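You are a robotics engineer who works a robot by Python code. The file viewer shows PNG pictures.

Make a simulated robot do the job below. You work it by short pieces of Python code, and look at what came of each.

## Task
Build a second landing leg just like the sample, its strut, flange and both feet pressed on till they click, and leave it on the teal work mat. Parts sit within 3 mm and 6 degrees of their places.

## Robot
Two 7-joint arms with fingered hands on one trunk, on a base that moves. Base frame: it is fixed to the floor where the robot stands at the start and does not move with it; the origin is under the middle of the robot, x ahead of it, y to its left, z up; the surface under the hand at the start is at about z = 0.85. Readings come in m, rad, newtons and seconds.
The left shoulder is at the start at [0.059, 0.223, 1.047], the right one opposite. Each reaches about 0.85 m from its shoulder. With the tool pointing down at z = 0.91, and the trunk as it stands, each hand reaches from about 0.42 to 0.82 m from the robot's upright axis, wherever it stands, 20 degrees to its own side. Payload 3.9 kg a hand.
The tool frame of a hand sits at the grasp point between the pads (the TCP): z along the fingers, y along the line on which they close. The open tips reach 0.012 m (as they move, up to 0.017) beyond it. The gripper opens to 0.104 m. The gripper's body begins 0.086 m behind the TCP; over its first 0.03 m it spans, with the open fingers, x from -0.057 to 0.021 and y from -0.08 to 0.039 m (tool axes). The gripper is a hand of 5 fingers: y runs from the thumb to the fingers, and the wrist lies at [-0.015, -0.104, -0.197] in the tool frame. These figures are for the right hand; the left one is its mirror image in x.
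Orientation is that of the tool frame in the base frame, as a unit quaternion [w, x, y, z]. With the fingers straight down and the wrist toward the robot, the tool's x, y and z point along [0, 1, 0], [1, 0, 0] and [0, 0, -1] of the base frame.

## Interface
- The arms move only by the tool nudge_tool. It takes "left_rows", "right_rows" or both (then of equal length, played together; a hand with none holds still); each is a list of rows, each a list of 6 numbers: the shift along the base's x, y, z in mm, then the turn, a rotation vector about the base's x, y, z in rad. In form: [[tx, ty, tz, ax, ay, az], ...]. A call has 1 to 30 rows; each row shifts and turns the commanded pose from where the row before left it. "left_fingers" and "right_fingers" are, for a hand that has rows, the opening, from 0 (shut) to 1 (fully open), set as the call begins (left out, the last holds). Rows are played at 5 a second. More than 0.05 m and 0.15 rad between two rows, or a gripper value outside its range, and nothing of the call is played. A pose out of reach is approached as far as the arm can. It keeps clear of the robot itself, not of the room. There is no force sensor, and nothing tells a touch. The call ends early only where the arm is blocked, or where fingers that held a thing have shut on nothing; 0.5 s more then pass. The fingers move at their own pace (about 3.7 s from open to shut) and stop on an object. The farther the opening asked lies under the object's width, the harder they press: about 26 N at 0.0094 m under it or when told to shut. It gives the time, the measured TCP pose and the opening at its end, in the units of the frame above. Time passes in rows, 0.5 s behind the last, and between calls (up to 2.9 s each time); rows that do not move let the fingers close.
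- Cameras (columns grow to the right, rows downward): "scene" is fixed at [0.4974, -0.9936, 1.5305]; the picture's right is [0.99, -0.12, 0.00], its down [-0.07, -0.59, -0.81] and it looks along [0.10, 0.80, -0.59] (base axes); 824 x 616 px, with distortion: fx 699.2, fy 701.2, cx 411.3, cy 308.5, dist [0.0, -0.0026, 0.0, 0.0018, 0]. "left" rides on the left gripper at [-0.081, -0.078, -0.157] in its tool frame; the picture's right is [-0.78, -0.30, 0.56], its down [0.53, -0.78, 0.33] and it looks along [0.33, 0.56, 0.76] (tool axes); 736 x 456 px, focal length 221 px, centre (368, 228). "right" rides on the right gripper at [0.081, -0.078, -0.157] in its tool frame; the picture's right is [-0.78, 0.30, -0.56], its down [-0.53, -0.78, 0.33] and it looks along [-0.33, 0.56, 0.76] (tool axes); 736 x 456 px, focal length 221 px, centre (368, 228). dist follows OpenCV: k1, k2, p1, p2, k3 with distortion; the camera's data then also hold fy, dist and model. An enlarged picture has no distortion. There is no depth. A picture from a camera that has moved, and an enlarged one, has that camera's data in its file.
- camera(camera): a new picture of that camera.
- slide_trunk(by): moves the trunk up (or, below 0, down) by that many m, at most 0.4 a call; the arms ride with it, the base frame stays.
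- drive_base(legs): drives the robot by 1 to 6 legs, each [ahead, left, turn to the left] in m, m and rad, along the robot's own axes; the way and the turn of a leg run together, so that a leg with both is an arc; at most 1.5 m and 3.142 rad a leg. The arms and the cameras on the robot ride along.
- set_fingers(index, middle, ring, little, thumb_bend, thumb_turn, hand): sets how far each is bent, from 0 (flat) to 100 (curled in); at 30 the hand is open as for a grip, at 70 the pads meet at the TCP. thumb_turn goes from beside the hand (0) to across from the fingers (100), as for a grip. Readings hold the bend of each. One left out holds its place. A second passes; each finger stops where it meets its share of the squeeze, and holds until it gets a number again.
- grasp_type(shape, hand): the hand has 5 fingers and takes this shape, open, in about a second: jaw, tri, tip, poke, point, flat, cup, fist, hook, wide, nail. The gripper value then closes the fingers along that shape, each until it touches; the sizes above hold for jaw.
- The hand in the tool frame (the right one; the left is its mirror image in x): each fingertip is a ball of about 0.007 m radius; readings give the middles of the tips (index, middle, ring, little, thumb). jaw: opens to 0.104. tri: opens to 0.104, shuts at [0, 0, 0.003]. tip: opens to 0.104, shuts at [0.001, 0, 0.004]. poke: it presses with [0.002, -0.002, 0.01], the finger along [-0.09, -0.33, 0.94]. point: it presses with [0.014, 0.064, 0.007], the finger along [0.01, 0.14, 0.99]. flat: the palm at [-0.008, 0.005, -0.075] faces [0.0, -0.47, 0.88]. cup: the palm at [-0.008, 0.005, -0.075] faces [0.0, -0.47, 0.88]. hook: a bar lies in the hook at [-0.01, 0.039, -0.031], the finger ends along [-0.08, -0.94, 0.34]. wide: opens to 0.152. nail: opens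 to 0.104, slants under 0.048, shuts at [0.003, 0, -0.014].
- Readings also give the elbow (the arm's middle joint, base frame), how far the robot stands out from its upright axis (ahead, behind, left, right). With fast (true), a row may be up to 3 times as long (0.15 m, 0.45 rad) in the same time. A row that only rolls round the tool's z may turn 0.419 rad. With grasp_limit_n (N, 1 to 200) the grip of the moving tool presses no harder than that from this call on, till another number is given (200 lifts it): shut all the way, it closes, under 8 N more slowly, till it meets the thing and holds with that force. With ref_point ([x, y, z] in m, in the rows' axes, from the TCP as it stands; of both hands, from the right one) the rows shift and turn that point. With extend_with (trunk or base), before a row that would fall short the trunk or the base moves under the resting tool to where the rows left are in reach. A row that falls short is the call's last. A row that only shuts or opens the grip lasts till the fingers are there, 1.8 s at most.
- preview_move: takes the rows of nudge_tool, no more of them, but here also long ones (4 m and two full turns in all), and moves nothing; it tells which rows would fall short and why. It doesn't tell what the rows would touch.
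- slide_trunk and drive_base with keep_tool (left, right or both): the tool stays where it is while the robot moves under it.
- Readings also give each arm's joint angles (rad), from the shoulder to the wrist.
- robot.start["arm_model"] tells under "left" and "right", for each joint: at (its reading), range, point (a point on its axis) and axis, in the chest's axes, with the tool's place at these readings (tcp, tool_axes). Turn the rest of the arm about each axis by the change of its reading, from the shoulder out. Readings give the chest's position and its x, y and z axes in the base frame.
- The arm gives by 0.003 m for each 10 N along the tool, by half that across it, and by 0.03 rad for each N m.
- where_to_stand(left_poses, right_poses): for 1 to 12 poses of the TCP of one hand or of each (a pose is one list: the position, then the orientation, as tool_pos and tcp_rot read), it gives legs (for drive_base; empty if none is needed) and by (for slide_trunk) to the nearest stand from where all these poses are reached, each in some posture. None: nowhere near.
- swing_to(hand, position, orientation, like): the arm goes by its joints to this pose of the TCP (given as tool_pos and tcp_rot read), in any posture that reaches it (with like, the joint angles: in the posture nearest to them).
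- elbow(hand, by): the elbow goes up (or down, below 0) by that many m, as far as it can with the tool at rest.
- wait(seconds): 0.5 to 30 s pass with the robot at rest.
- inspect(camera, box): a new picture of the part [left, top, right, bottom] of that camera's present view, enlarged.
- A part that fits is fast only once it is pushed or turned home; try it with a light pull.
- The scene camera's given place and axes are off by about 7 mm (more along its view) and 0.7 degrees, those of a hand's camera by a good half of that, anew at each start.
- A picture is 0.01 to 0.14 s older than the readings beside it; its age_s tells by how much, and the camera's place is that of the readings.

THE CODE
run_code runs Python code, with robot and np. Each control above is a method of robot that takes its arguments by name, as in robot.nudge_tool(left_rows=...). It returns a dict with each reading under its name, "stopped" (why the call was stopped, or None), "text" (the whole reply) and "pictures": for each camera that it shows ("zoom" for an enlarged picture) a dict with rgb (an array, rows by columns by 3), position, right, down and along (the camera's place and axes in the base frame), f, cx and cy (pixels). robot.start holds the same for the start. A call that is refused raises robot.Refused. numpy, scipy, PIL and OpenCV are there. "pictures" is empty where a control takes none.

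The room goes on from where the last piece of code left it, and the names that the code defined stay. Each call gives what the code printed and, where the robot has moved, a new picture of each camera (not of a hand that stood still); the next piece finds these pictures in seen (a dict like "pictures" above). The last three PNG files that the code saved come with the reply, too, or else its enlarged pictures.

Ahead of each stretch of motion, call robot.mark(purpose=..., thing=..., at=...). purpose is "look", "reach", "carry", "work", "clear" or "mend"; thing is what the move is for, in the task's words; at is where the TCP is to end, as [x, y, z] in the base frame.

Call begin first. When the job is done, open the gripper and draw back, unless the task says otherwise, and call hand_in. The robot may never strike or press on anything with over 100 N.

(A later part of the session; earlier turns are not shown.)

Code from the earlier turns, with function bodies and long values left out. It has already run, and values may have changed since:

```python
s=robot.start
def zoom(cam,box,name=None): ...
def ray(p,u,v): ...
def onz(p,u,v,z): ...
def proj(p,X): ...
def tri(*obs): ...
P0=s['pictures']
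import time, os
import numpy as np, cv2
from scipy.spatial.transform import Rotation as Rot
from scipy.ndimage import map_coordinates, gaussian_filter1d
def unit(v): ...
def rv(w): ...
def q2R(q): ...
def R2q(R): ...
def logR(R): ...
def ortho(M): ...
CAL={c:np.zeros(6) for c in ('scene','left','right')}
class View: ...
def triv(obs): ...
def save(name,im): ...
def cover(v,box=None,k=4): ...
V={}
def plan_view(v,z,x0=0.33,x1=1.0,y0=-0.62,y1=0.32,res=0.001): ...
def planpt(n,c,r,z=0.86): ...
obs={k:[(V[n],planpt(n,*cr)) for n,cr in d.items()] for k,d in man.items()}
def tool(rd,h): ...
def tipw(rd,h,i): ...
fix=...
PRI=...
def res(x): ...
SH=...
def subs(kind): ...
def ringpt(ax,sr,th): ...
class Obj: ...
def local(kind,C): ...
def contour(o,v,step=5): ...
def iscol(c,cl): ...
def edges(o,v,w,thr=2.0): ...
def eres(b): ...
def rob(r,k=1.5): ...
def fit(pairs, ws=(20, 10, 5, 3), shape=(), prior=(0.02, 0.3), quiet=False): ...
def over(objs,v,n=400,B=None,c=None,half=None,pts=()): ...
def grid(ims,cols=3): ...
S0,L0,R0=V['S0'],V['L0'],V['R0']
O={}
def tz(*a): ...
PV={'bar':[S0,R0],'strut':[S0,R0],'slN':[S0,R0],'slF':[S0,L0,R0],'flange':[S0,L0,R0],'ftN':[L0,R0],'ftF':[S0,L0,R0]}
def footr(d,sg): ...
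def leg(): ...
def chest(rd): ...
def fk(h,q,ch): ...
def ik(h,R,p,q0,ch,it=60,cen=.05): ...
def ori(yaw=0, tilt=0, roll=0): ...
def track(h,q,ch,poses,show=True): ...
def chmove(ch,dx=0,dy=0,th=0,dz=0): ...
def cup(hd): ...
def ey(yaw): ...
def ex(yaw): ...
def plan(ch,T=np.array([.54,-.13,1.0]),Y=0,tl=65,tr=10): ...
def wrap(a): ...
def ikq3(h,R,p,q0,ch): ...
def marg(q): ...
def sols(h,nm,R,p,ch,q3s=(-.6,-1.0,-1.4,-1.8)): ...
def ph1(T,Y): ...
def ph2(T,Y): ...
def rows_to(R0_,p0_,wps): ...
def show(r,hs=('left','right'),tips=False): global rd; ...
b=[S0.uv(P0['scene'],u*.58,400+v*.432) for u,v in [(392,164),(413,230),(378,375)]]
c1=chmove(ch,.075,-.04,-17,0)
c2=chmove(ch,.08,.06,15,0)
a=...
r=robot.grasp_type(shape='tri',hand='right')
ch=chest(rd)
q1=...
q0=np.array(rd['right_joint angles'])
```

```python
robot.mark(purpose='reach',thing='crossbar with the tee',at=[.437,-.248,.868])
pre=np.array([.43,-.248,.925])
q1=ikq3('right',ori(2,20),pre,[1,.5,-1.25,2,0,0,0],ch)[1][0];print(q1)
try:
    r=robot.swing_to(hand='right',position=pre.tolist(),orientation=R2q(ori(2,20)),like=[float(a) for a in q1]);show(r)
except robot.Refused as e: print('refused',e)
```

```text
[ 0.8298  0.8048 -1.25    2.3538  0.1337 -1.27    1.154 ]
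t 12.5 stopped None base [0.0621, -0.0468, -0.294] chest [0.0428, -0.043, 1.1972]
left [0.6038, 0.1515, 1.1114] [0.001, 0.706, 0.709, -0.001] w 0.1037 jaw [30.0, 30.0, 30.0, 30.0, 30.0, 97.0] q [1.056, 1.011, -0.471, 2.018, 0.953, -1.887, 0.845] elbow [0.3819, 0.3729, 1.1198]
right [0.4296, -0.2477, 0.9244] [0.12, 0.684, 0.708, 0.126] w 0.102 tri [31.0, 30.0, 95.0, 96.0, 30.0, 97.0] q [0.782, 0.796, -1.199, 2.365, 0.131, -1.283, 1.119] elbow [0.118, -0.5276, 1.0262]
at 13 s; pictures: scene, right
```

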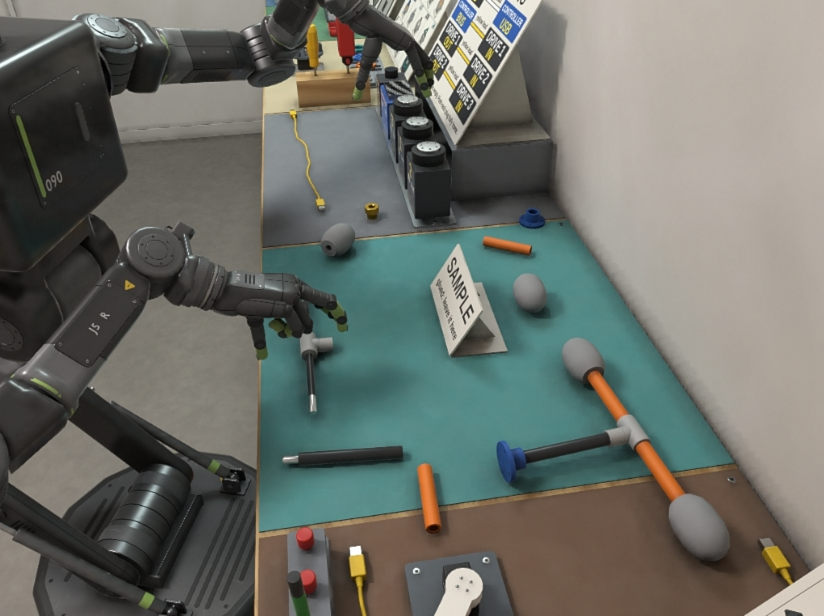

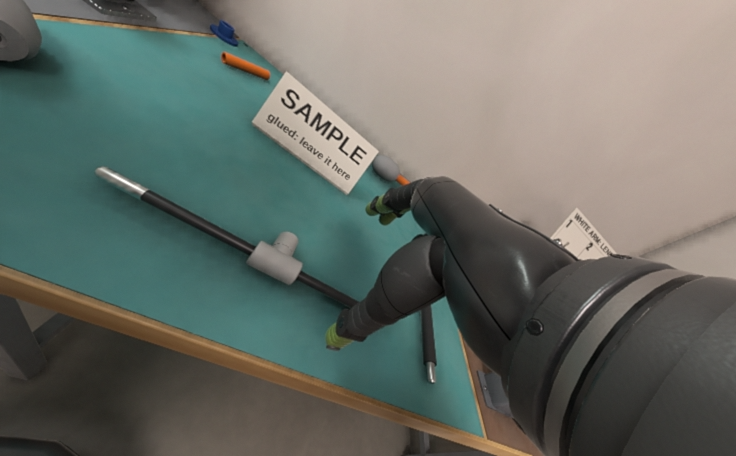

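```python
open('ba.py','w').write('''
OFF={0:np.zeros(3),1:np.zeros(3)};STAND=1
def _pose(s):
    c=CAL[s.cam]+s.d;R=s.R0@rv(c[3:]);p=s.p0+s.R0@c[:3]
    if s.cam!='scene':
        o=OFF[getattr(s,'stand',0)];Rz=rv([0,0,o[2]]);R=Rz@R;p=Rz@p+np.array([o[0],o[1],0])
    return R,p
View.pose=_pose
PT={};POBS=[];LN={};LOBS=[];EB=[];ZT=np.array([.8495]);FIX=[];REST={}
def handmask(v,U):
    if v.cam=='scene': return np.ones(len(U),bool)
    P=np.array([(736,270),(600,245),(500,205),(445,168),(405,175),(355,200),(345,270),(318,350),(345,358),(450,305),(485,375),(510,456),(736,456)],np.float32)
    if v.cam=='left': P[:,0]=736-P[:,0]
    return np.array([cv2.pointPolygonTest(P,(float(a),float(b)),False)<0 for a,b in v.px(U)])
def sign_patch(v,X,hw,hh,res=.0002):
    a=np.arange(-hw,hw+1)*res;b=np.arange(-hh,hh+1)*res
    G=X+a[None,:,None]*SU+b[:,None,None]*SW
    if v.depth(X)<.03: return None
    U=v.pr(G);im,ok=v.sample(U)
    if not ok.all(): return None
    return cv2.GaussianBlur(im.mean(2),(0,0),2)
def see_sign(v,m=25):
    out=[]
    for k,ref in SREF.items():
        im=sign_patch(v,PT[k],ref.shape[1]//2+m,ref.shape[0]//2+m)
        if im is None: continue
        c=cv2.matchTemplate(im,ref,cv2.TM_CCOEFF_NORMED);j,i=np.unravel_index(c.argmax(),c.shape)
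        if c.max()<.88 or min(i,j)<1 or max(i,j)>2*m-1: continue
        sp=lambda a,b,d:.5*(a-d)/(a-2*b+d)
        out.append((k,v,v.pr(PT[k]+.0002*((i-m+sp(*c[j,i-1:i+2]))*SU+(j-m+sp(*c[j-1:j+2,i]))*SW)),.5))
    return out
def see_lines(v,w=8):
    out=[]
    for k,L in LN.items():
        t=np.linspace(.03,.97,80)[:,None];X=L[:3]*(1-t)+L[3:]*t;m=v.depth(X)>.04
        if m.sum()<5: continue
        X=X[m];t=t[m];U=v.pr(X);T=v.pr(X+1e-3*(L[3:]-L[:3]))-U;T/=np.linalg.norm(T,axis=1)[:,None];N=np.c_[T[:,1],-T[:,0]]
        N*=-np.sign(((v.pr(X+1e-3*(np.array([.65,-.18,.85])-X))-U)*N).sum(1))[:,None]
        g=np.arange(-w-5,w+5.01,.5);im,ok=v.sample(U[:,None]+g[None,:,None]*N[:,None]);ok=ok.all(1)&handmask(v,U)
        f=im[...,0]-im[...,2];d=gaussian_filter1d(f,2.,axis=1,order=1)*(np.abs(g)<=w);j=np.clip(d.argmax(1),8,len(g)-9);i=np.arange(len(j))
        ok&=(im[i,j-8,1]>1.2*im[i,j-8,0])&(f[i,j+5]>20)
        a,b,c=d[i,j-1],d[i,j],d[i,j+1];off=g[j]+np.clip(.25*(a-c)/np.minimum(a-2*b+c,-1e-6),-.5,.5)
        if ok.sum()>5: out.append((k,v,t[ok],U[ok]+off[ok,None]*N[ok],N[ok]))
    return out
def BA(iters=3,verbose=True):
    par={};blocks=[]
    def P(key,arr,pri,mean=None):
        if key not in par: par[key]=(arr,np.array(pri,float)*np.ones(len(arr)),np.zeros(len(arr)) if mean is None else mean.copy())
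        return key
    def vp(v):
        ks=[P(v.cam,CAL[v.cam],PRI[v.cam])]
        if v.cam!='scene':
            ks.append(P(id(v),v.d,[.0003]*3+[.0007]*3));st=getattr(v,'stand',0)
            if st!=STAND: ks.append(P(('st',st),OFF[st],[.002,.002,.002]))
        return ks
    objs={}
    def op(o):
        if id(o) not in objs: objs[id(o)]=o;o._x=np.zeros(6);o._R=o.R.copy();o._p=o.p.copy()
        return P(id(o),o._x,[.01]*3+[.1]*3)
    def ow(o,X): return (X@rv(o._x[3:]).T+o._x[:3])@o._R.T+o._p
    for k,v,uv,sg in POBS: blocks.append((vp(v)+[P(k,PT[k],.02,PT[k])],lambda k=k,v=v,uv=uv,sg=sg:(v.pr(PT[k])-uv)/sg,1.))
    for v,uv,X,sg in FIX: blocks.append((vp(v),lambda X=X,v=v,uv=uv,sg=sg:(v.pr(X)-uv)/sg,1.))
    for k,v,t,E,N in LOBS: blocks.append((vp(v)+[P(k,LN[k],.01,LN[k])],lambda k=k,v=v,t=t,E=E,N=N:((v.pr(LN[k][:3]*(1-t)+LN[k][3:]*t)-E)*N).sum(1)/1.5,min(1,3/len(t))))
    for b in EB:
        X=local(b['o'].kind,b['C']);sg=np.hypot(.5,.00015*b['v'].F/b['v'].depth(b['o'].w(X)))
        blocks.append((vp(b['v'])+[op(b['o'])],lambda b=b,X=X,sg=sg:((b['v'].pr(ow(b['o'],X))-b['E'])*b['N']).sum(1)/sg,min(.1,8/len(X))))
    z=P('zt',ZT,.003,np.array([.85]))
    for k in LN:
        if k in par: blocks.append(([k,z],lambda k=k:(LN[k][[2,5]]+.0007-ZT[0])/.0006,1.))
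    for o,pts in REST.values():
        if id(o) in objs: blocks.append(([id(o),z],lambda o=o,pts=np.array(pts):(ow(o,pts[:,:3])[:,2]-pts[:,3]-ZT[0])/.0003,1.))
    idx={};n=0
    for k,(a,_,_) in par.items(): idx[k]=np.arange(n,n+len(a));n+=len(a)
    for it in range(iters):
        H=np.zeros((n,n));g=np.zeros(n);cost=0;cnt=0
        for k,(a,p,m) in par.items(): H[idx[k],idx[k]]+=1/p**2;g[idx[k]]+=(a-m)/p**2
        for ks,f,wt in blocks:
            r=f();J=[]
            for k in ks:
                a=par[k][0]
                for i in range(len(a)): a[i]+=1e-6;J.append((f()-r)*1e6);a[i]-=1e-6
            J=np.array(J).T;w=wt/(1+(r/(6 if it==0 else 2.5))**2);I=np.concatenate([idx[k] for k in ks])
            H[np.ix_(I,I)]+=J.T@(J*w[:,None]);g[I]+=J.T@(w*r);cost+=(w*r*r).sum();cnt+=wt*len(r)
        d=-np.linalg.solve(H,g)
        for k,(a,_,_) in par.items(): a+=d[idx[k]]
    for o in objs.values(): o.p=o._p+o._R@o._x[:3];o.R=o._R@rv(o._x[3:])
    if verbose:
        sd=np.sqrt(np.diag(np.linalg.inv(H)))
        print('cost',round(cost,1),'n',round(cnt),'zt',ZT,sd[idx['zt']],'off',OFF)
        for c in CAL: print(c,CAL[c]*1000,(sd[idx[c]]*1000).round(1))
def corners(o):
    th=np.linspace(0,2*np.pi,8,endpoint=False)
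    return np.vstack([o.w(ringpt(ax,np.repeat(np.array(rg),8,0),np.tile(th,len(rg)))) for ax,rg,_ in subs(o.kind)])
def cover3(v,X,k=None,pad=8):
    X=np.asarray(X);X=X[v.depth(X)>.02]
    if len(X)<2: return
    U=v.px(v.pr(X));box=np.r_[U.min(0)-pad,U.max(0)+pad]
    if k is None: k=6 if v.cam=='scene' or v.depth(X).min()>.25 else 4
    cover(v,box,k)
def snap(cam,name,objs=(),sign=True,k=None):
    v=View(cam,robot.camera(camera=cam)['pictures'][cam]);v.stand=STAND;V[name]=v;v.name=name
    for o in objs: cover3(v,corners(o),k)
    if sign and cam!='scene': cover3(v,[PT[k] for k in('sTL','sTR','sBL','sBR')],4,2)
    return v
def addview(v,objs=(),w=6):
    global POBS,LOBS,EB
    POBS=[p for p in POBS if not(p[1] is v and p[0] in SREF)]+see_sign(v)
    LOBS=[p for p in LOBS if p[1] is not v]+see_lines(v)
    EB=[b for b in EB if not(b['v'] is v and any(b['o'] is o for o in objs))]+[b for o in objs for b in [edges(o,v,w)] if b and len(b['E'])>15]
''')
exec(open('ba.py').read())
for k in obs:
    if k in('bL','bR'): continue
    PT[k]=triv(obs[k])[0]
    for v,uv in obs[k]: POBS.append((k,v,uv,4. if k.startswith('bs') else 2.5))
FIX[:]=[(v,uv,X,5.) for v,uv,X in fix]
SU=unit(PT['sTR']-PT['sTL']);SW=PT['sBL']+PT['sBR']-PT['sTL']-PT['sTR'];SW=unit(SW-SU*(SU@SW));SREF={}
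for i,(a,b,hw,hh) in enumerate([(.035,.03,100,80),(.09,.03,100,80),(.145,.03,100,80),(.035,.068,100,45),(.09,.068,100,45),(.145,.068,100,45)]):
    PT[f'tx{i}']=PT['sTL']+a*SU+b*SW;SREF[f'tx{i}']=sign_patch(R0,PT[f'tx{i}'],hw,hh)
pl=lambda c,r:S0.onz(planpt('S0',c,r),.849)
LN.update(near=np.r_[pl(190,641),pl(808,615)],lft=np.r_[pl(190,641),pl(150,56)],rgt=np.r_[pl(808,615),pl(778,33)])
R1=snap('right','R1',[O[k] for k in('bar','strut','slF','flange','ftN')]);cover(R1,(0,250,490,450),3)
S1=snap('scene','S1',[O['ftN']])
PV['ftN']=[L0,R0,S1,R1];PV['bar']=[S0,R0,R1];PV['strut']=[S0,R0,R1];PV['slF'].append(R1);PV['flange'].append(R1)
hm=lambda v,X,U:handmask(v,U)
for k in('bar','sample'): O[k].mask=hm
O['strut'].mask=lambda v,X,U:(X[:,0]<-.05) if v is R0 else (X[:,0]>-.085) if v is R1 else np.ones(len(X),bool)
def setrest():
    for k in('slN','slF'): REST[k]=(O[k],[[-.04,0,0,SH['Rsl']],[.04,0,0,SH['Rsl']]])
    for k in('ftN','ftF'): REST[k]=(O[k],[[.031,0,0,.025]])
    REST['bar']=(O['bar'],[[0,0,0,.012]]);REST['strut']=(O['strut'],[[0,0,0,SH['Rst']],[-.13,0,0,SH['Rst']]]);REST['flange']=(O['flange'],[[0,.02,0,0],[0,-.02,.02,0],[0,-.02,-.02,0]])
setrest()
t=time.time()
for w in(10,5,3):
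    for v in(S0,L0,R0,R1,S1): addview(v,[O[k] for k in PV if v in PV[k]],w)
    BA(verbose=(w==3))
    if w==5:
        fit([(O['bar'],PV['bar'])],ws=(4,3),shape=['Lb','rr','Lt','Rt','Rs','Ls']);fit([(O['strut'],PV['strut'])],ws=(6,3),shape=['Lst','Rst','Lp','rp'])
        fit([(O[k],PV[k]) for k in('ftN','ftF')],ws=(10,5,3),shape=['fr%d'%i for i in range(7)]+['fs%d'%i for i in range(1,7)]);setrest()
print(time.time()-t,[(k,sum(p[1] is v and p[0] in SREF for p in POBS),v.d*1000) for k,v in V.items()])
for k in O: print(k,O[k])
print('legs',R1.onz(R1.uv(R1.base,28,378),0),R1.onz(R1.uv(R1.base,420,450),0))
save('o.png',grid([over(O['bar'],R1,450),over(O['strut'],R1,450),over(O['ftN'],S1,450)]))
```

```text
bar p=[ 0.4331 -0.1895  0.8608] ex=[-0.0345  0.9994 -0.0007] (head 91.97 el -0.04) ey=[ 0.9975  0.0343 -0.0617] [('scene', 336, 0.46), ('right', 565, 0.46), ('right', 516, 0.24)]
{'Lb': 140.37, 'rr': 4.8, 'Lt': 22.01, 'Rt': 12.08, 'Rs': 10.53, 'Ls': 35.83}
strut p=[ 0.4184 -0.4035  0.8565] ex=[-0.9988  0.0482  0.0053] (head 177.24 el 0.30) ey=[-0.0477 -0.9564 -0.2882] [('scene', 294, 0.1), ('right', 106, 0.91), ('right', 161, 0.4)]
{'Lst': 130.23, 'Rst': 8.28, 'Lp': 19.68, 'rp': 5.14}
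foot p=[0.4725 0.0614 0.8722] ex=[0.5703 0.8214 0.    ] (head 55.23 el 0.00) ey=[-0.7825  0.5433  0.3042] [('left', 234, 0.17), ('right', 124, 0.2), ('scene', 109, 0.29), ('right', 50, 0.39)]
foot p=[ 0.7897 -0.0904  0.8718] ex=[-0.0487 -0.9988  0.0021] (head -92.79 el 0.12) ey=[ 0.9796 -0.0482 -0.1953] [('scene', 122, 0.17), ('left', 175, 0.21), ('right', 126, 0.51)]
{'fr0': 16.07, 'fr1': 22.29, 'fr2': 25.18, 'fr3': 25.15, 'fr4': 22.59, 'fr5': 17.0, 'fr6': 8.17, 'fs1': 9.32, 'fs2': 21.14, 'fs3': 41.92, 'fs4': 53.29, 'fs5': 63.39, 'fs6': 69.78}
cost 128.3 n 330 zt [0.8476] [0.0009] off {0: array([ 0.0001,  0.0003, -0.0008]), 1: array([0., 0., 0.])}
scene [ -3.0171   6.6163  -6.8984 -12.6487  -2.8136  17.7568] [1.6 0.9 1.6 0.7 1.5 1.2]
left [-2.1952  0.2524  2.4879 -5.     -2.8872 -4.47  ] [1.  1.3 1.1 1.5 1.3 1.7]
right [-0.7323  6.0154 -0.3116  3.1952  4.7378  4.0261] [1.5 0.7 0.6 1.3 1.3 1.2]
2.774179458618164 [('S0', 6, array([0., 0., 0., 0., 0., 0.])), ('L0', 6, array([-0.022 ,  0.0025,  0.014 , -0.098 , -0.0566, -0.0876])), ('R0', 6, array([ 0.2091, -0.1039, -0.2756, -0.0405,  0.4728,  0.1054])), ('R1', 6, array([-0.2164,  0.164 ,  0.2738,  0.1032, -0.38  , -0.0265])), ('S1', 0, array([0., 0., 0., 0., 0., 0.]))]
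bar bar p=[ 0.433  -0.189   0.8604] ex=[-0.034   0.9994  0.0007] (head 91.95 el 0.04) ey=[ 0.9978  0.034  -0.0577]
strut strut p=[ 0.4182 -0.403   0.8561] ex=[-0.9988  0.0482  0.0037] (head 177.24 el 0.21) ey=[-0.0447 -0.8922 -0.4494]
slN sleeve p=[ 0.5704 -0.4839  0.8567] ex=[0.0272 0.9996 0.0003] (head 88.44 el 0.02) ey=[-0.9965  0.0271  0.0792]
slF sleeve p=[0.7928 0.0453 0.8566] ex=[ 0.8531 -0.5217  0.0001] (head -31.44 el 0.01) ey=[0.5095 0.8333 0.2147]
flange flange p=[0.8634 0.1341 0.8478] ex=[0.0072 0.005  1.    ] (head 34.72 el 89.50) ey=[ 0.9998  0.0201 -0.0073]
ftN foot p=[0.4726 0.0616 0.8724] ex=[ 0.5709  0.821  -0.0029] (head 55.19 el -0.17) ey=[-0.7996  0.5567  0.2253]
ftF foot p=[ 0.7898 -0.0903  0.8718] ex=[-0.0495 -0.9988  0.003 ] (head -92.84 el 0.17) ey=[ 0.9515 -0.0481 -0.304 ]
sample leg p=[ 0.8378 -0.432   0.8706] ex=[-0.1364  0.9905  0.0167] (head 97.84 el 0.96) ey=[-0.9906 -0.1364 -0.0043]
legs [0.4209 0.1074 0.    ] [ 0.54   -1.3106  0.    ]
at 13 s; pictures: o.png
```

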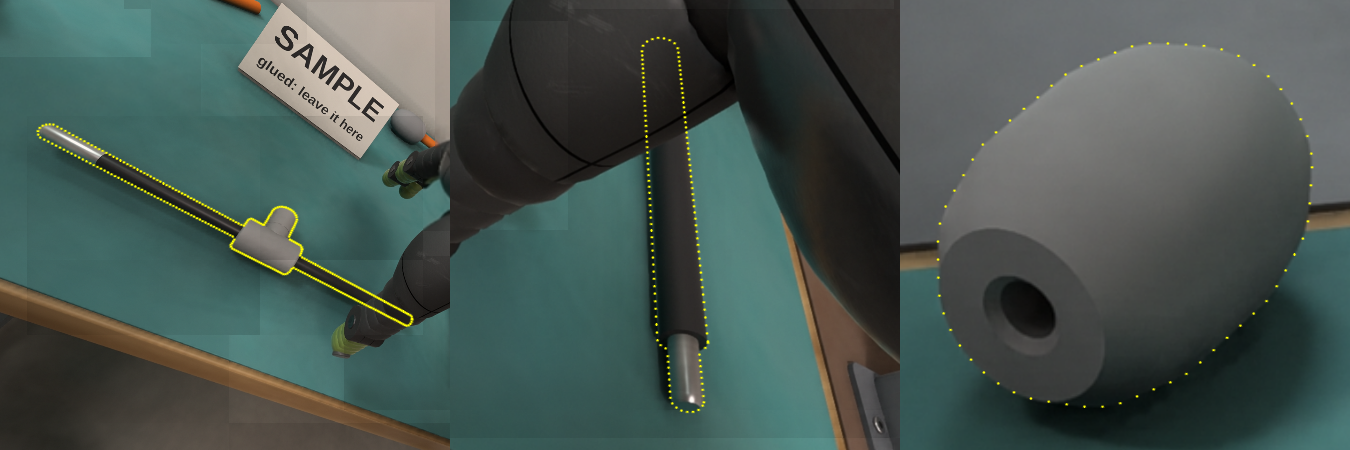

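```python
open('mv.py','w').write('''
from scipy.interpolate import PchipInterpolator
from scipy.spatial.transform import Slerp
def sync(hs=('left','right')):
    for h in hs: CMD[h]=tool(rd,h)
def curve(start,wps):
    Rs=[start[0]]+[w[0] for w in wps];Ps=np.array([start[1]]+[w[1] for w in wps],float)
    d=[max(np.linalg.norm(Ps[i+1]-Ps[i]),.3*np.linalg.norm(logR(Rs[i+1]@Rs[i].T)),1e-6) for i in range(len(wps))]
    u=np.r_[0,np.cumsum(d)];L=u[-1];u/=L
    fp=PchipInterpolator(u,Ps);fr=Slerp(u,Rot.from_matrix(Rs))
    return (lambda t:(fr(min(t,1.)).as_matrix(),fp(min(t,1.)))),L
def ease(n):
    w=np.minimum(1,np.minimum(np.arange(n)+1,n-np.arange(n))/2.5);return np.cumsum(w)/w.sum()
def mkrows(paths,step=.035,n=None):
    cs={h:curve(CMD[h],w) for h,w in paths.items() if w is not None}
    L=max(c[1] for c in cs.values())
    if n is None:
        n=1
        while np.diff(np.r_[0,ease(n)]).max()*L>step and n<30: n+=1
    return {h:[c[0](t) for t in ease(n)] for h,c in cs.items()}
def go(left=None,right=None,lf=None,rf=None,step=.035,n=None,dry=False,check=True,tips=False,**kw):
    P=mkrows(dict(left=left,right=right),step,n)
    a={h+'_rows':rows_to(*CMD[h],w) for h,w in P.items()}
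    if dry or check:
        pv=robot.preview_move(**a);bad=[l for l in pv['text'].split('\\n') if 'fall short' in l and not l.rstrip().endswith(('no row','none','None'))]
        if dry or bad:
            print(len(list(a.values())[0]),'rows',pv['text'])
            if bad and not dry: raise RuntimeError('would fall short')
            return pv
    if lf is not None: a['left_fingers']=float(lf)
    if rf is not None: a['right_fingers']=float(rf)
    r=robot.nudge_tool(**a,**kw)
    for h in P: CMD[h]=P[h][-1]
    show(r,list(P),tips)
    for h in P: print('   ',h,'meas-cmd mm',((tool(r,h)[1]-CMD[h][1])*1000).round(1),'deg',np.degrees(logR(tool(r,h)[0]@CMD[h][0].T)).round(2))
    if r['stopped']: sync(list(P))
    return r
def fingers(lf=None,rf=None,n=1,**kw):
    a={}
    if lf is not None: a.update(left_rows=[[0]*6]*n,left_fingers=float(lf))
    if rf is not None: a.update(right_rows=[[0]*6]*n,right_fingers=float(rf))
    r=robot.nudge_tool(**a,**kw);show(r,[h for h in('left','right') if h+'_rows' in a],True);return r
''')
CMD={};exec(open('mv.py').read())
robot.mark(purpose='reach',thing='far orange sleeve (left hand) and crossbar (right hand)',at=[.777,.055,.864])
r=robot.grasp_type(shape='tri',hand='left');show(r,['left'],True);sync()
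gL=O['slF'].w([-.018,0,0]);gR=O['bar'].w([-.058,0,0]);print(gL,gR)
RL=ori(58.56,3);RR=ori(1.95,18)
pl_=[(ori(35,3),[.72,.085,1.01]),(RL,gL+[0,0,.045])];pr_=[(RR,gR+[-.002,0,.028])]
go(left=pl_,right=pr_,dry=True);
```

```text
t 13.4 stopped None base [0.0621, -0.0468, -0.294] chest [0.0428, -0.043, 1.1972]
left [0.6037, 0.1515, 1.1115] [0.001, 0.705, 0.709, 0.0] w 0.1022 tri [31.0, 30.0, 94.0, 93.0, 30.0, 97.0] q [1.056, 1.011, -0.471, 2.018, 0.953, -1.887, 0.845] elbow [0.3819, 0.3729, 1.1198]
   tips [[-0.0087, 0.0585, 0.0032], [0.0093, 0.059, 0.0044], [0.0247, -0.0063, -0.0536], [0.0367, -0.0087, -0.0569], [-0.0002, -0.0589, 0.0023]]
[0.7774 0.0547 0.8566] [ 0.435  -0.247   0.8603]
11 rows every row is in reach
left fingertips at the last pose, as now bent (base frame): [[0.814, 0.1, 0.902], [0.8, 0.11, 0.901], [0.75, 0.059, 0.956], [0.74, 0.063, 0.959], [0.746, 0.004, 0.897]]
right fingertips at the last pose, as now bent (base frame): [[0.489, -0.236, 0.904], [0.491, -0.254, 0.904], [0.411, -0.273, 0.939], [0.407, -0.284, 0.945], [0.377, -0.249, 0.869]]
at 13 s; pictures: scene
```

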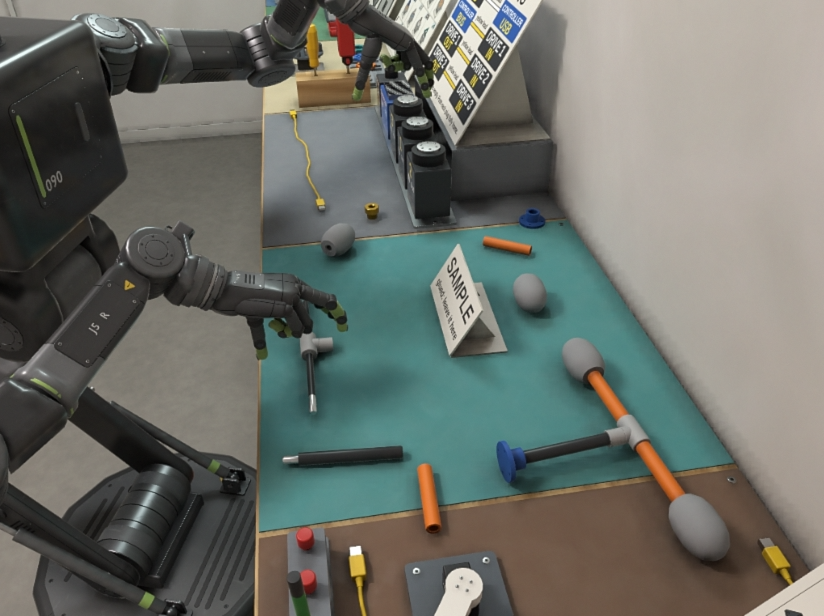

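```python
r=go(left=pl_,right=pr_,lf=.33,rf=.24,tips=True)
```

```text
t 16.8 stopped None base [0.0621, -0.0468, -0.294] chest [0.0445, -0.0454, 1.197]
left [0.7766, 0.0539, 0.9031] [0.005, 0.271, 0.962, 0.023] w 0.0357 tri [57.0, 57.0, 95.0, 96.0, 56.0, 100.0] q [1.22, 0.267, -0.967, 0.764, 0.274, -1.688, 1.623] elbow [0.4532, 0.1341, 1.0903]
   tips [[-0.0088, 0.0235, 0.0037], [0.0088, 0.024, 0.0041], [0.0245, -0.0069, -0.0552], [0.0357, -0.0084, -0.0622], [0.0005, -0.025, 0.002]]
right [0.4339, -0.2472, 0.8889] [0.11, 0.687, 0.709, 0.116] w 0.025 tri [61.0, 60.0, 95.0, 96.0, 60.0, 100.0] q [0.73, 0.777, -1.227, 2.29, 0.08, -1.222, 1.122] elbow [0.1092, -0.5236, 1.0139]
   tips [[0.0092, 0.0192, 0.0042], [-0.0092, 0.0187, 0.004], [-0.0243, -0.008, -0.0553], [-0.0358, -0.009, -0.062], [0.0005, -0.0198, 0.0032]]
left joints allow a turn about the tool's z of : [2.269, -0.175]
right joints allow a turn about the tool's z of : [1.396, -5.061]
    left meas-cmd mm [-0.8 -0.8  1.5] deg [-0.18  0.3  -0.02]
    right meas-cmd mm [ 0.9 -0.2  0.6] deg [ 0.21 -0.39 -0.11]
at 17 s; pictures: scene, right, left
```

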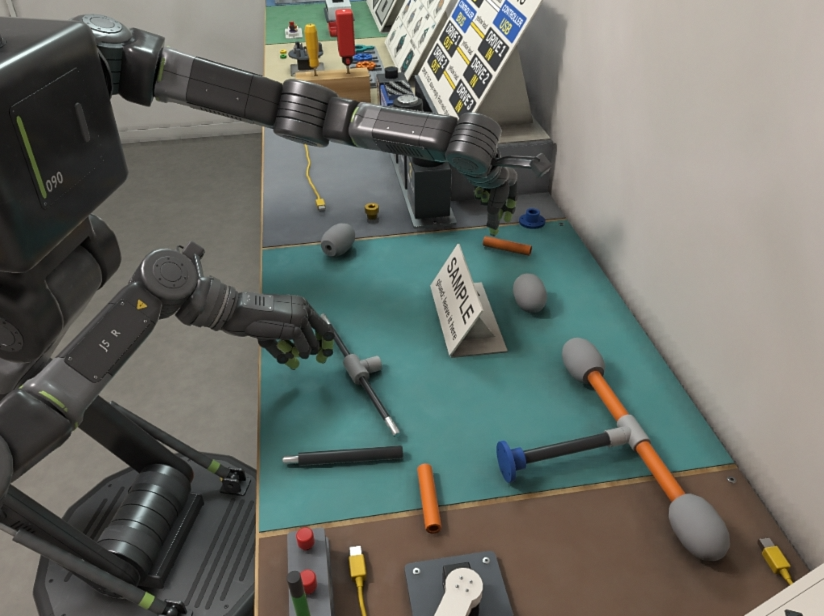

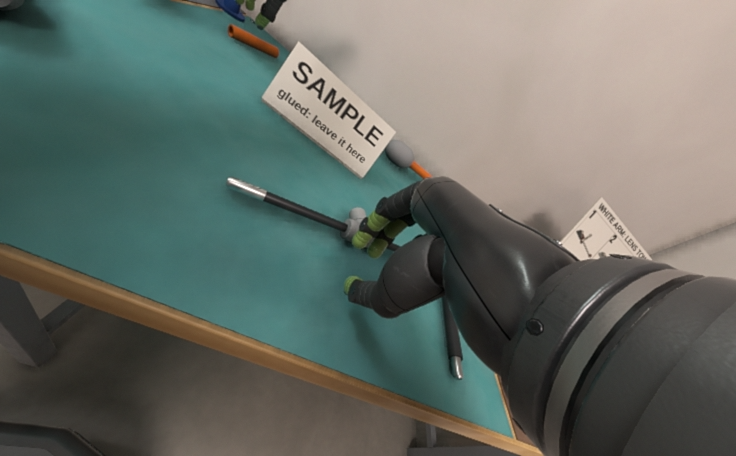

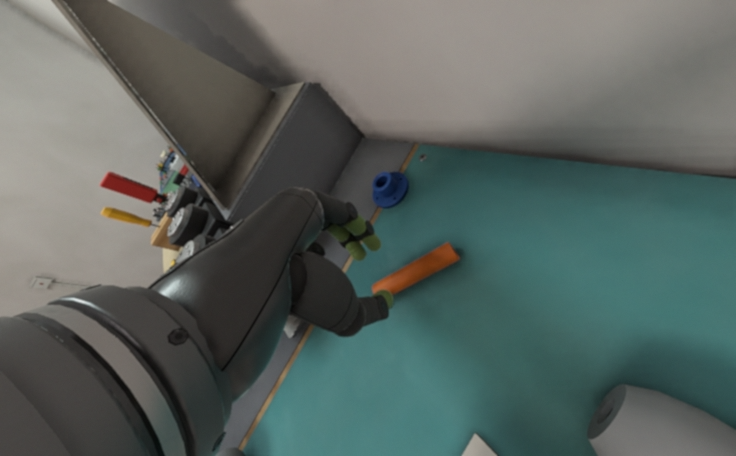

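```python
S2=snap('scene','S2',[]);R2=snap('right','R2',[O['strut']]);L2=snap('left','L2',[O[k] for k in('slF','flange','ftF')],sign=False)
a=triv([(S2,S2.uv(S2.base,323,316)),(R2,R2.uv(R2.base,229,180))]);c=triv([(S2,S2.uv(S2.base,357,369)),(R2,R2.uv(R2.base,358,233))]);print(a,c)
b=S2.onz(S2.uv(S2.base,396,433),.861);print(b)
O['bar2']=Obj('bar',(a[0]+b)/2,a[0]-b,[1,0,0]);O['bar2'].mask=hm
for v in(S2,R2): cover3(v,corners(O['bar2']))
def tipsw(h,r=None): return [np.r_[tipw(r or rd,h,i),.007] for i in(0,1,4)]
cover(S2,(170,270,345,380),6);cover(S2,(440,120,560,245),6);cover(R2,(330,190,440,320),6);cover(L2,(320,200,410,340),6);cover(L2,(230,330,310,456),4)
B=fit([(O['bar2'],[S2,R2])])
save('o.png',grid([over(O['bar2'],S2,450),over([],S2,450,c=tool(rd,'right')[1],half=.07,pts=tipsw('right')),over([],R2,450,c=tool(rd,'right')[1],half=.05,pts=tipsw('right')),
 over([],S2,450,c=tool(rd,'left')[1]+[0,0,.05],half=.11,pts=tipsw('left')),over([],L2,450,c=tool(rd,'left')[1],half=.05,pts=tipsw('left')),over([O['slF'],O['flange']],L2,450)]))
print(r['text'])
```

```text
(array([ 0.4571, -0.1182,  0.86  ]), [0.32, 0.32]) (array([ 0.5018, -0.2473,  0.857 ]), [0.21, 0.21])
[ 0.5431 -0.3822  0.861 ]
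bar p=[ 0.5002 -0.2503  0.8594] ex=[-0.3168  0.9485  0.0016] (head 108.47 el 0.09) ey=[ 0.9472  0.3164 -0.0526] [('scene', 350, 0.33), ('right', 275, 0.51)]
t: 16.8
left_tool_pos: [0.7766, 0.0539, 0.9031]
left_tcp_rot: [0.005, 0.271, 0.962, 0.023]
left_gripper_width: 0.0357
left_shape: tri
left_bend: [57.0, 57.0, 95.0, 96.0, 56.0, 100.0]
left_fingertips: [[-0.0088, 0.0235, 0.0037], [0.0088, 0.024, 0.0041], [0.0245, -0.0069, -0.0552], [0.0357, -0.0084, -0.0622], [0.0005, -0.025, 0.002]]
left_joint angles: [1.22, 0.267, -0.967, 0.764, 0.274, -1.688, 1.623]
left_elbow: [0.4532, 0.1341, 1.0903]
right_tool_pos: [0.4339, -0.2472, 0.8889]
right_tcp_rot: [0.11, 0.687, 0.709, 0.116]
right_gripper_width: 0.025
right_shape: tri
right_bend: [61.0, 60.0, 95.0, 96.0, 60.0, 100.0]
right_fingertips: [[0.0092, 0.0192, 0.0042], [-0.0092, 0.0187, 0.004], [-0.0243, -0.008, -0.0553], [-0.0358, -0.009, -0.062], [0.0005, -0.0198, 0.0032]]
right_joint angles: [0.73, 0.777, -1.227, 2.29, 0.08, -1.222, 1.122]
right_elbow: [0.1092, -0.5236, 1.0139]
left joints allow a turn about the tool's z of: [2.269, -0.175]
right joints allow a turn about the tool's z of: [1.396, -5.061]
trunk travel left (down, up): [-0.312, 0.08]
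robot x, y, heading: [0.0621, -0.0468, -0.294]
stands out: [0.684, 0.36, 0.371, 0.511]
chest position: [0.0445, -0.0454, 1.197]
chest axes: [[0.9565, -0.2905, -0.026], [0.2906, 0.9569, 0.0002], [0.0248, -0.0077, 0.9997]]
at 17 s; pictures: o.png
```

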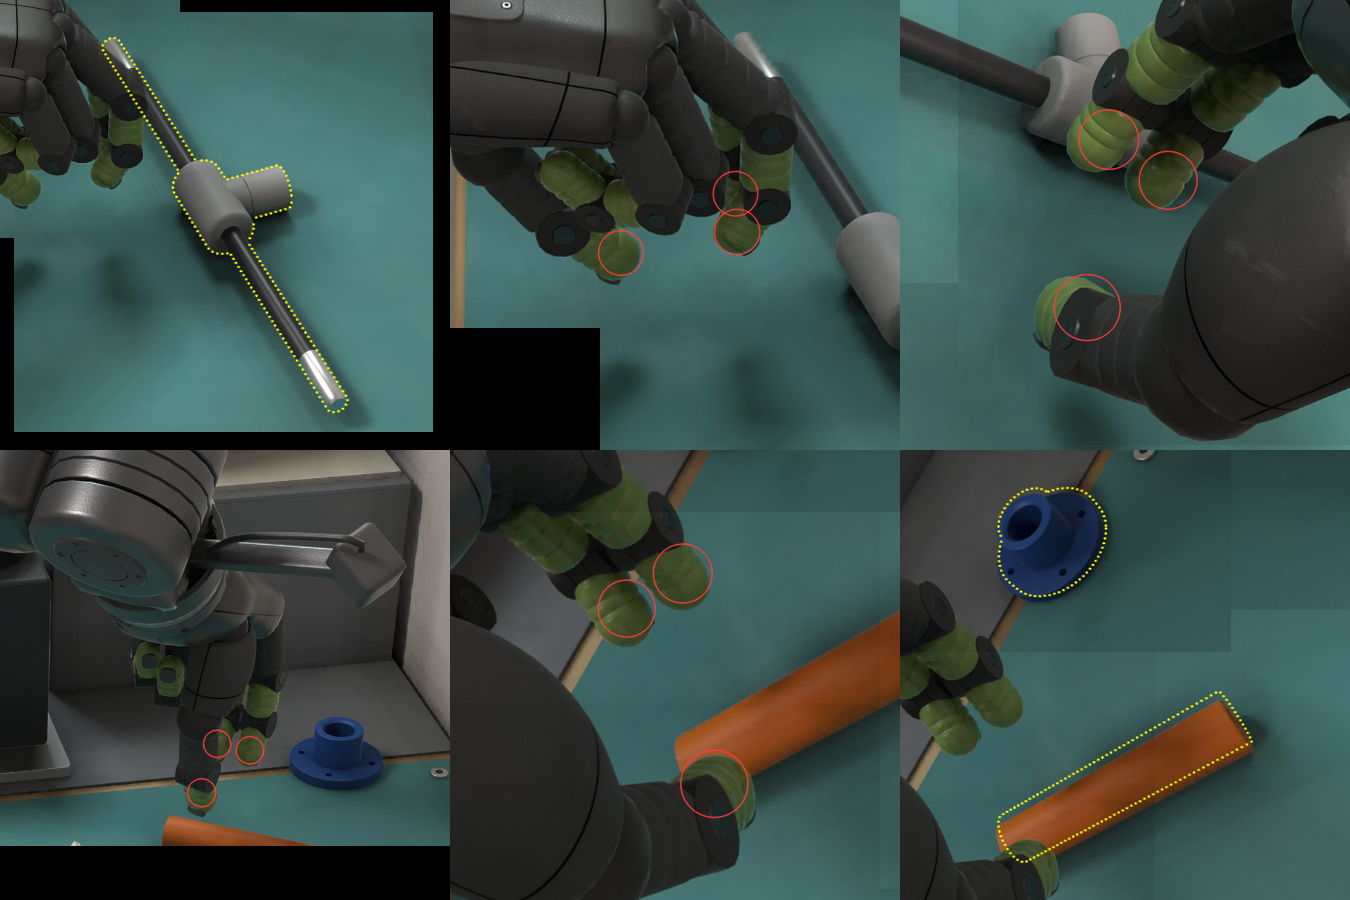

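```python
REST['bar2']=(O['bar2'],[[0,0,0,.012]])
PV['bar2']=[S2,R2];PV['strut'].append(R2)
for k in('slF','flange','ftF'): PV[k].append(L2)
O['strut'].mask=lambda v,X,U:(X[:,0]<-.05) if v is R0 else (X[:,0]>-.075) if v in(R1,R2) else np.ones(len(X),bool)
cover(R2,(0,230,520,450),3);cover(L2,(370,135,440,215),6)
def reBA(ws=(4,3),vs=None):
    for w in ws:
        for v in (vs or [v for v in V.values() if any(v in p for p in PV.values())]): addview(v,[O[k] for k in PV if v in PV[k]],w)
        BA(verbose=(w==ws[-1]))
reBA((20,10),[L2,R2]);reBA()
print([(k,(v.d*1000).round(1)) for k,v in V.items() if v.cam!='scene'])
for k in ('bar2','slF'): print(k,O[k])
rd2=rd
CR=[(S2,'right'),(R2,'right'),(S2,'left'),(L2,'left')]
save('o.png',grid([over([],v,560,c=tool(rd,h)[1],half=.05,pts=tipsw(h)) for v,h in CR],2))
```

```text
cost 149.3 n 381 zt [0.8492] [0.0006] off {0: array([-0.0005,  0.0004, -0.0003]), 1: array([0., 0., 0.])}
scene [ -3.6856   6.4415  -7.7243 -12.9271  -1.5094  17.4294] [1.3 0.8 1.1 0.6 1.1 1.1]
left [-0.8956 -1.9283  2.2964 -3.0897 -1.7365 -3.8454] [0.6 0.6 0.7 1.2 1.1 1.3]
right [ 1.6246  5.9492 -0.0231  2.9964  6.5085  4.8303] [0.9 0.6 0.6 1.1 1.  0.9]
cost 148.2 n 388 zt [0.8492] [0.0006] off {0: array([-0.0006,  0.0005, -0.0003]), 1: array([0., 0., 0.])}
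scene [ -3.706    6.3549  -8.9345 -13.1844  -1.5141  17.027 ] [1.3 0.8 1.1 0.6 1.1 1.1]
left [-1.0036 -1.9339  1.95   -2.9862 -1.4037 -4.0763] [0.6 0.6 0.7 1.2 1.1 1.3]
right [ 1.8579  6.4829 -0.1511  3.6572  6.8805  4.6642] [0.9 0.6 0.6 1.1 1.1 0.9]
[('L0', array([-0.2, -0.1, -0.3, -0.1, -0.3, -0.4])), ('R0', array([ 0.1, -0.1, -0.1, -0.4,  0.3,  0.3])), ('R1', array([-0.6,  0.2,  0.5,  0.2, -0.9, -0.4])), ('R2', array([ 0.5, -0. , -0.4,  0.3,  0.7,  0.2])), ('L2', array([ 0.2,  0.1,  0.4, -0. ,  0.3,  0.3]))]
bar2 bar p=[ 0.5006 -0.2534  0.8615] ex=[-0.3161  0.9487  0.001 ] (head 108.43 el 0.06) ey=[ 0.9474  0.3157 -0.0532]
slF sleeve p=[0.7932 0.0425 0.8581] ex=[ 0.8534 -0.5213  0.0007] (head -31.42 el 0.04) ey=[0.5079 0.8317 0.2243]
at 17 s; pictures: o.png
```

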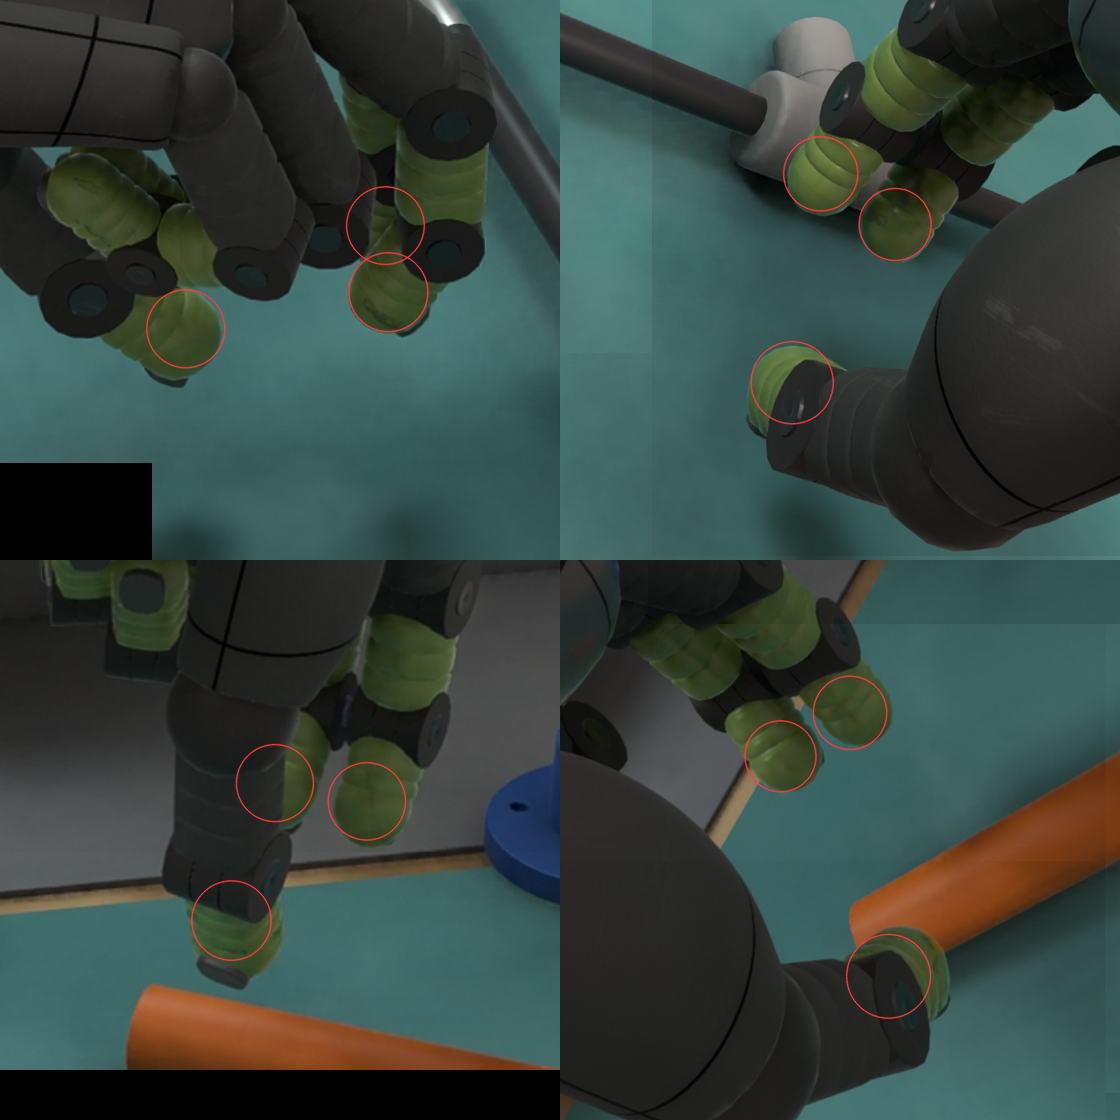

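```python
def truetool(v,r=None):
    R,p=tool(r or rd,v.cam);R1_,p1_=v.pose();d=v.d.copy();v.d[:]=0;Ra,pa=v.pose();v.d[:]=d
    D=R1_@Ra.T;return D@R,p1_+D@(p-pa)
ERR={h:(np.eye(3),np.zeros(3)) for h in CMD}
def seterr(h,T=None):
    R,p=T if T is not None else tool(rd,h);ERR[h]=(R@CMD[h][0].T,p-CMD[h][1]);print('err',h,(ERR[h][1]*1000).round(1),np.degrees(logR(ERR[h][0])).round(2))
def cm(h,R,p): return ERR[h][0].T@R,np.array(p)-ERR[h][1]
def croppt(v,c,half,n,x,y): return v.pr(c)+(np.array([x,y])/(n-1)*2-1)*half*v.F/v.depth(c)
for v,h,i,x,y in [(S2,'right',1,389,290),(R2,'right',0,262,175),(R2,'right',1,337,223),(S2,'left',0,371,243),(L2,'left',0,296,148),(L2,'left',1,223,193)]:
    X=tipw(rd2,h,i);FIX.append((v,croppt(v,tool(rd2,h)[1],.05,560,x,y),X,.0008*v.F/v.depth(X)))
reBA((3,))
seterr('left',truetool(L2));seterr('right',truetool(R2))
head=lambda e:np.degrees(np.arctan2(e[1],e[0]))
RL=ori(head(O['slF'].R[:,0])+90,2);RR=ori(head(O['bar2'].R[:,0])-90,12)
gL=O['slF'].w([-.018,0,0])-RL[:,2]*.0032+[0,0,.0008];gR=O['bar2'].w([-.058,0,0])-RR[:,2]*.0035+[0,0,.0005];print(gL,gR)
robot.mark(purpose='reach',thing='far orange sleeve (left hand) and crossbar (right hand)',at=gR.tolist())
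r=go(left=[cm('left',RL,gL)],right=[cm('right',RR,gR+[-.012,.008,.028]),cm('right',RR,gR+[0,0,.014]),cm('right',RR,gR)],lf=.27,rf=.18,step=.018,tips=True)
```

```text
cost 152.7 n 400 zt [0.8492] [0.0004] off {0: array([-0.0007,  0.0003, -0.0001]), 1: array([0., 0., 0.])}
scene [ -3.7114   6.4318  -8.6628 -12.9837  -1.87    17.133 ] [1.1 0.7 0.8 0.6 0.9 0.9]
left [-1.3302 -1.6803  2.0951 -3.1975 -1.369  -4.0486] [0.5 0.4 0.5 1.1 1.1 1.2]
right [ 1.6613  6.4371 -0.4732  3.4995  6.619   4.6157] [0.5 0.4 0.5 0.9 1.  0.8]
err left [-0.8 -0.6  1.1] [-0.19  0.3  -0.04]
err right [ 0.7 -0.5  1.3] [ 0.19 -0.43 -0.14]
[0.7774 0.0521 0.8621] [ 0.518  -0.3084  0.8654]
t 19.1 stopped None base [0.0621, -0.0468, -0.294] chest [0.0438, -0.0435, 1.199]
left [0.7786, 0.0516, 0.8626] [0.006, 0.271, 0.962, 0.019] w 0.0278 tri [60.0, 60.0, 95.0, 96.0, 60.0, 100.0] q [1.185, 0.227, -0.965, 0.663, 0.255, -1.588, 1.646] elbow [0.4499, 0.128, 1.0773]
   tips [[-0.0092, 0.0208, 0.0045], [0.0086, 0.021, 0.0035], [0.0245, -0.0069, -0.0552], [0.0357, -0.0084, -0.0622], [0.0002, -0.0213, 0.0033]]
right [0.5159, -0.3093, 0.8644] [0.059, 0.582, 0.807, 0.082] w 0.0192 tri [63.0, 63.0, 95.0, 96.0, 63.0, 100.0] q [0.995, 0.82, -1.295, 1.84, 0.733, -0.733, 0.553] elbow [0.1388, -0.5431, 1.0678]
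   tips [[0.0093, 0.0163, 0.004], [-0.0091, 0.017, 0.0046], [-0.0243, -0.0068, -0.0555], [-0.0357, -0.0083, -0.0624], [-0.0001, -0.0164, 0.0029]]
left joints allow a turn about the tool's z of : [2.269, -0.175]
right joints allow a turn about the tool's z of : [1.745, -3.142]
    left meas-cmd mm [ 0.5 -1.1  1.5] deg [ 0.02  0.1  -0.09]
    right meas-cmd mm [-1.4 -1.5  0.3] deg [ 0.08 -0.04 -0.15]
at 19 s; pictures: scene, right, left
```

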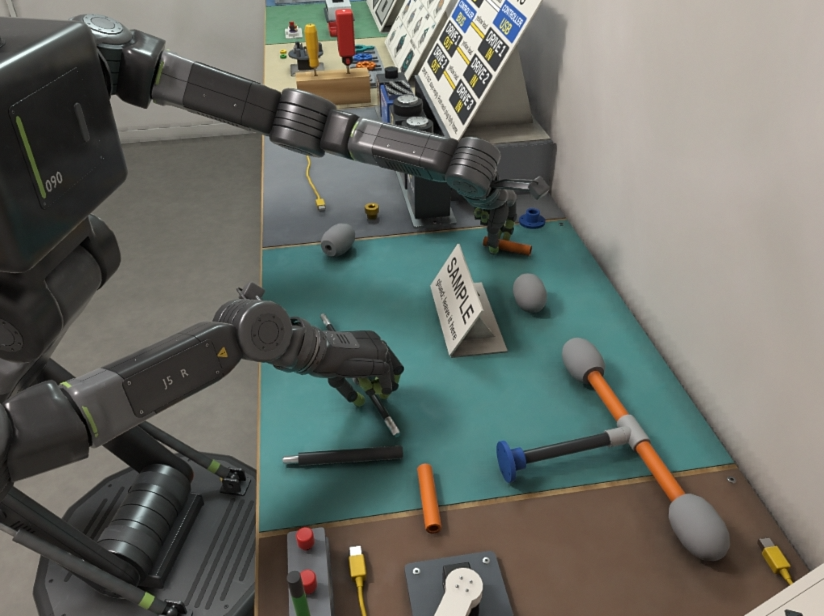

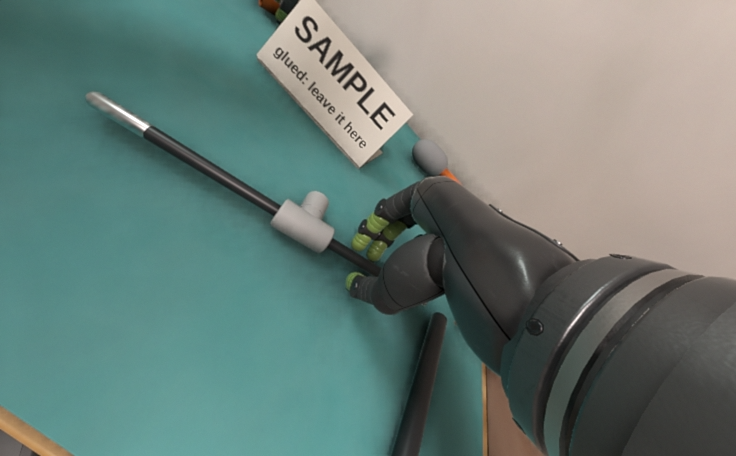

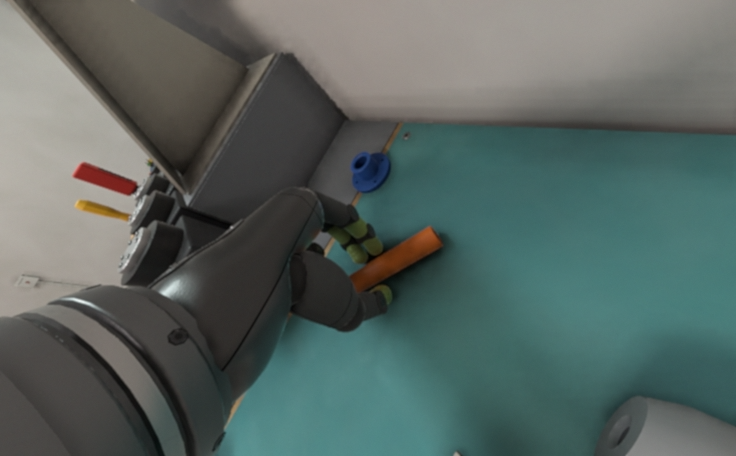

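```python
def intool(o,T): 
    R,p=T;return R.T@o.R,R.T@(o.p-p)
def axis_at(o,T):
    Rr,pr=intool(o,T);e=Rr[:,0];return 'axis crosses x=0 at',((pr-e*pr[0]/e[0])*1000).round(1),'s',round(-pr[0]/e[0]*1000,1),'dir',e
R3=snap('right','R3',[O['bar2'],O['strut']]);L3=snap('left','L3',[O[k] for k in('slF','flange','ftF')],sign=False)
PV['bar2'].append(R3);PV['strut'].append(R3)
for k in('slF','flange','ftF'): PV[k].append(L3)
reBA((12,5,3),[L3,R3])
print(R3.d*1000,L3.d*1000)
print(axis_at(O['bar2'],truetool(R3)),axis_at(O['slF'],truetool(L3)))
save('o.png',grid([over(O['bar2'],R3,450,pts=tipsw('right')),over(O['slF'],L3,450,pts=tipsw('left')),over(O['strut'],R3,450)]))
```

```text
cost 168.6 n 447 zt [0.8493] [0.0004] off {0: array([-0.0006,  0.0001, -0.0002]), 1: array([0., 0., 0.])}
scene [ -3.3933   6.5176  -8.2189 -12.868   -2.0986  17.0691] [1.1 0.7 0.8 0.6 0.9 0.9]
left [-0.9109 -1.4594  2.1148 -3.2239 -1.9479 -4.3086] [0.4 0.4 0.5 1.  1.  1.1]
right [ 1.6269  6.061  -0.3928  3.4787  6.2717  4.3719] [0.5 0.4 0.4 0.9 0.9 0.8]
[-0.2221 -0.4864 -0.026   0.3564 -0.4227 -0.3982] [ 0.338   0.1177 -0.0217 -0.2748  0.2686 -0.0691]
('axis crosses x=0 at', array([0. , 2.1, 3.4]), 's', np.float64(-57.7), 'dir', array([ 1.    ,  0.0004, -0.0002])) ('axis crosses x=0 at', array([ 0. , -0.1,  4.1]), 's', np.float64(-16.5), 'dir', array([-1.   ,  0.001,  0.001]))
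at 19 s; pictures: o.png
```

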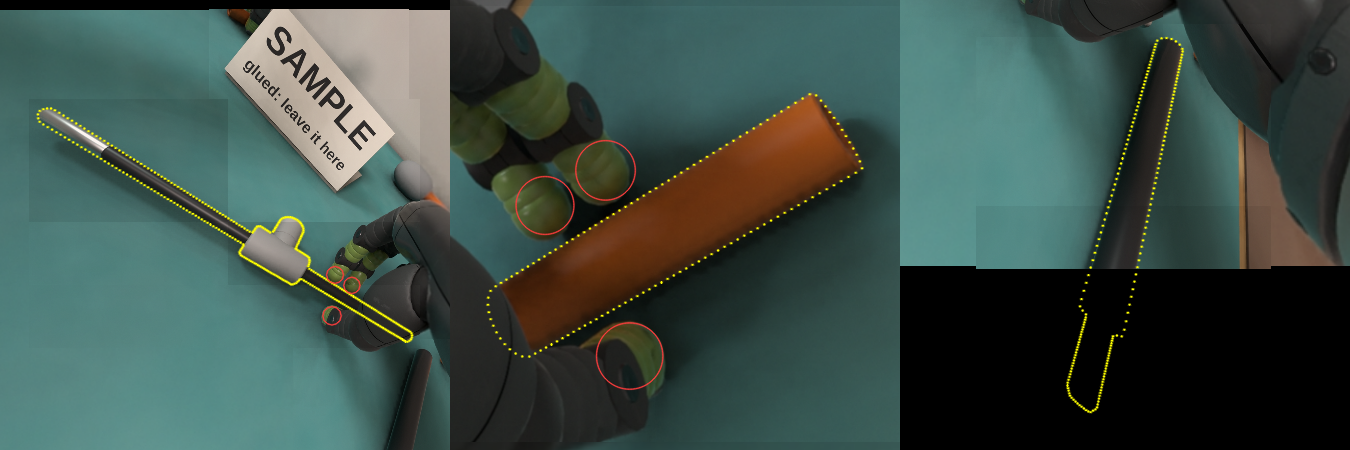

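```python
R_,p_=CMD['right']
r=go(left=[CMD['left']],right=[(R_,p_+R_[:,1]*.0015)],lf=0,rf=0,n=5,check=False,tips=True)
```

```text
t 21.6 stopped None base [0.0621, -0.0468, -0.294] chest [0.0466, -0.0443, 1.1977]
left [0.7778, 0.0515, 0.8621] [0.006, 0.271, 0.962, 0.019] w 0.013 tri [66.0, 67.0, 100.0, 100.0, 65.0, 100.0] q [1.183, 0.227, -0.967, 0.665, 0.255, -1.59, 1.646] elbow [0.4483, 0.1279, 1.0799]
   tips [[-0.0086, 0.0127, 0.0026], [0.0101, 0.0126, 0.0033], [0.0248, -0.006, -0.065], [0.0372, -0.0063, -0.0705], [-0.0004, -0.0127, 0.0019]]
right [0.5182, -0.3094, 0.8657] [0.059, 0.582, 0.807, 0.082] w 0.0039 tri [68.0, 69.0, 100.0, 100.0, 69.0, 100.0] q [0.997, 0.817, -1.295, 1.834, 0.731, -0.735, 0.552] elbow [0.1416, -0.5408, 1.0703]
   tips [[0.0089, 0.0093, 0.0034], [-0.0073, 0.0086, 0.0034], [-0.0249, -0.0047, -0.066], [-0.0366, -0.0049, -0.0705], [-0.0006, -0.0091, 0.0028]]
left joints allow a turn about the tool's z of : [2.269, -0.175]
right joints allow a turn about the tool's z of : [1.745, -3.142]
    left meas-cmd mm [-0.3 -1.2  1. ] deg [ 0.02  0.1  -0.09]
    right meas-cmd mm [-0.5 -2.   1.3] deg [ 0.08 -0.04 -0.15]
at 22 s; pictures: scene, right, left
```

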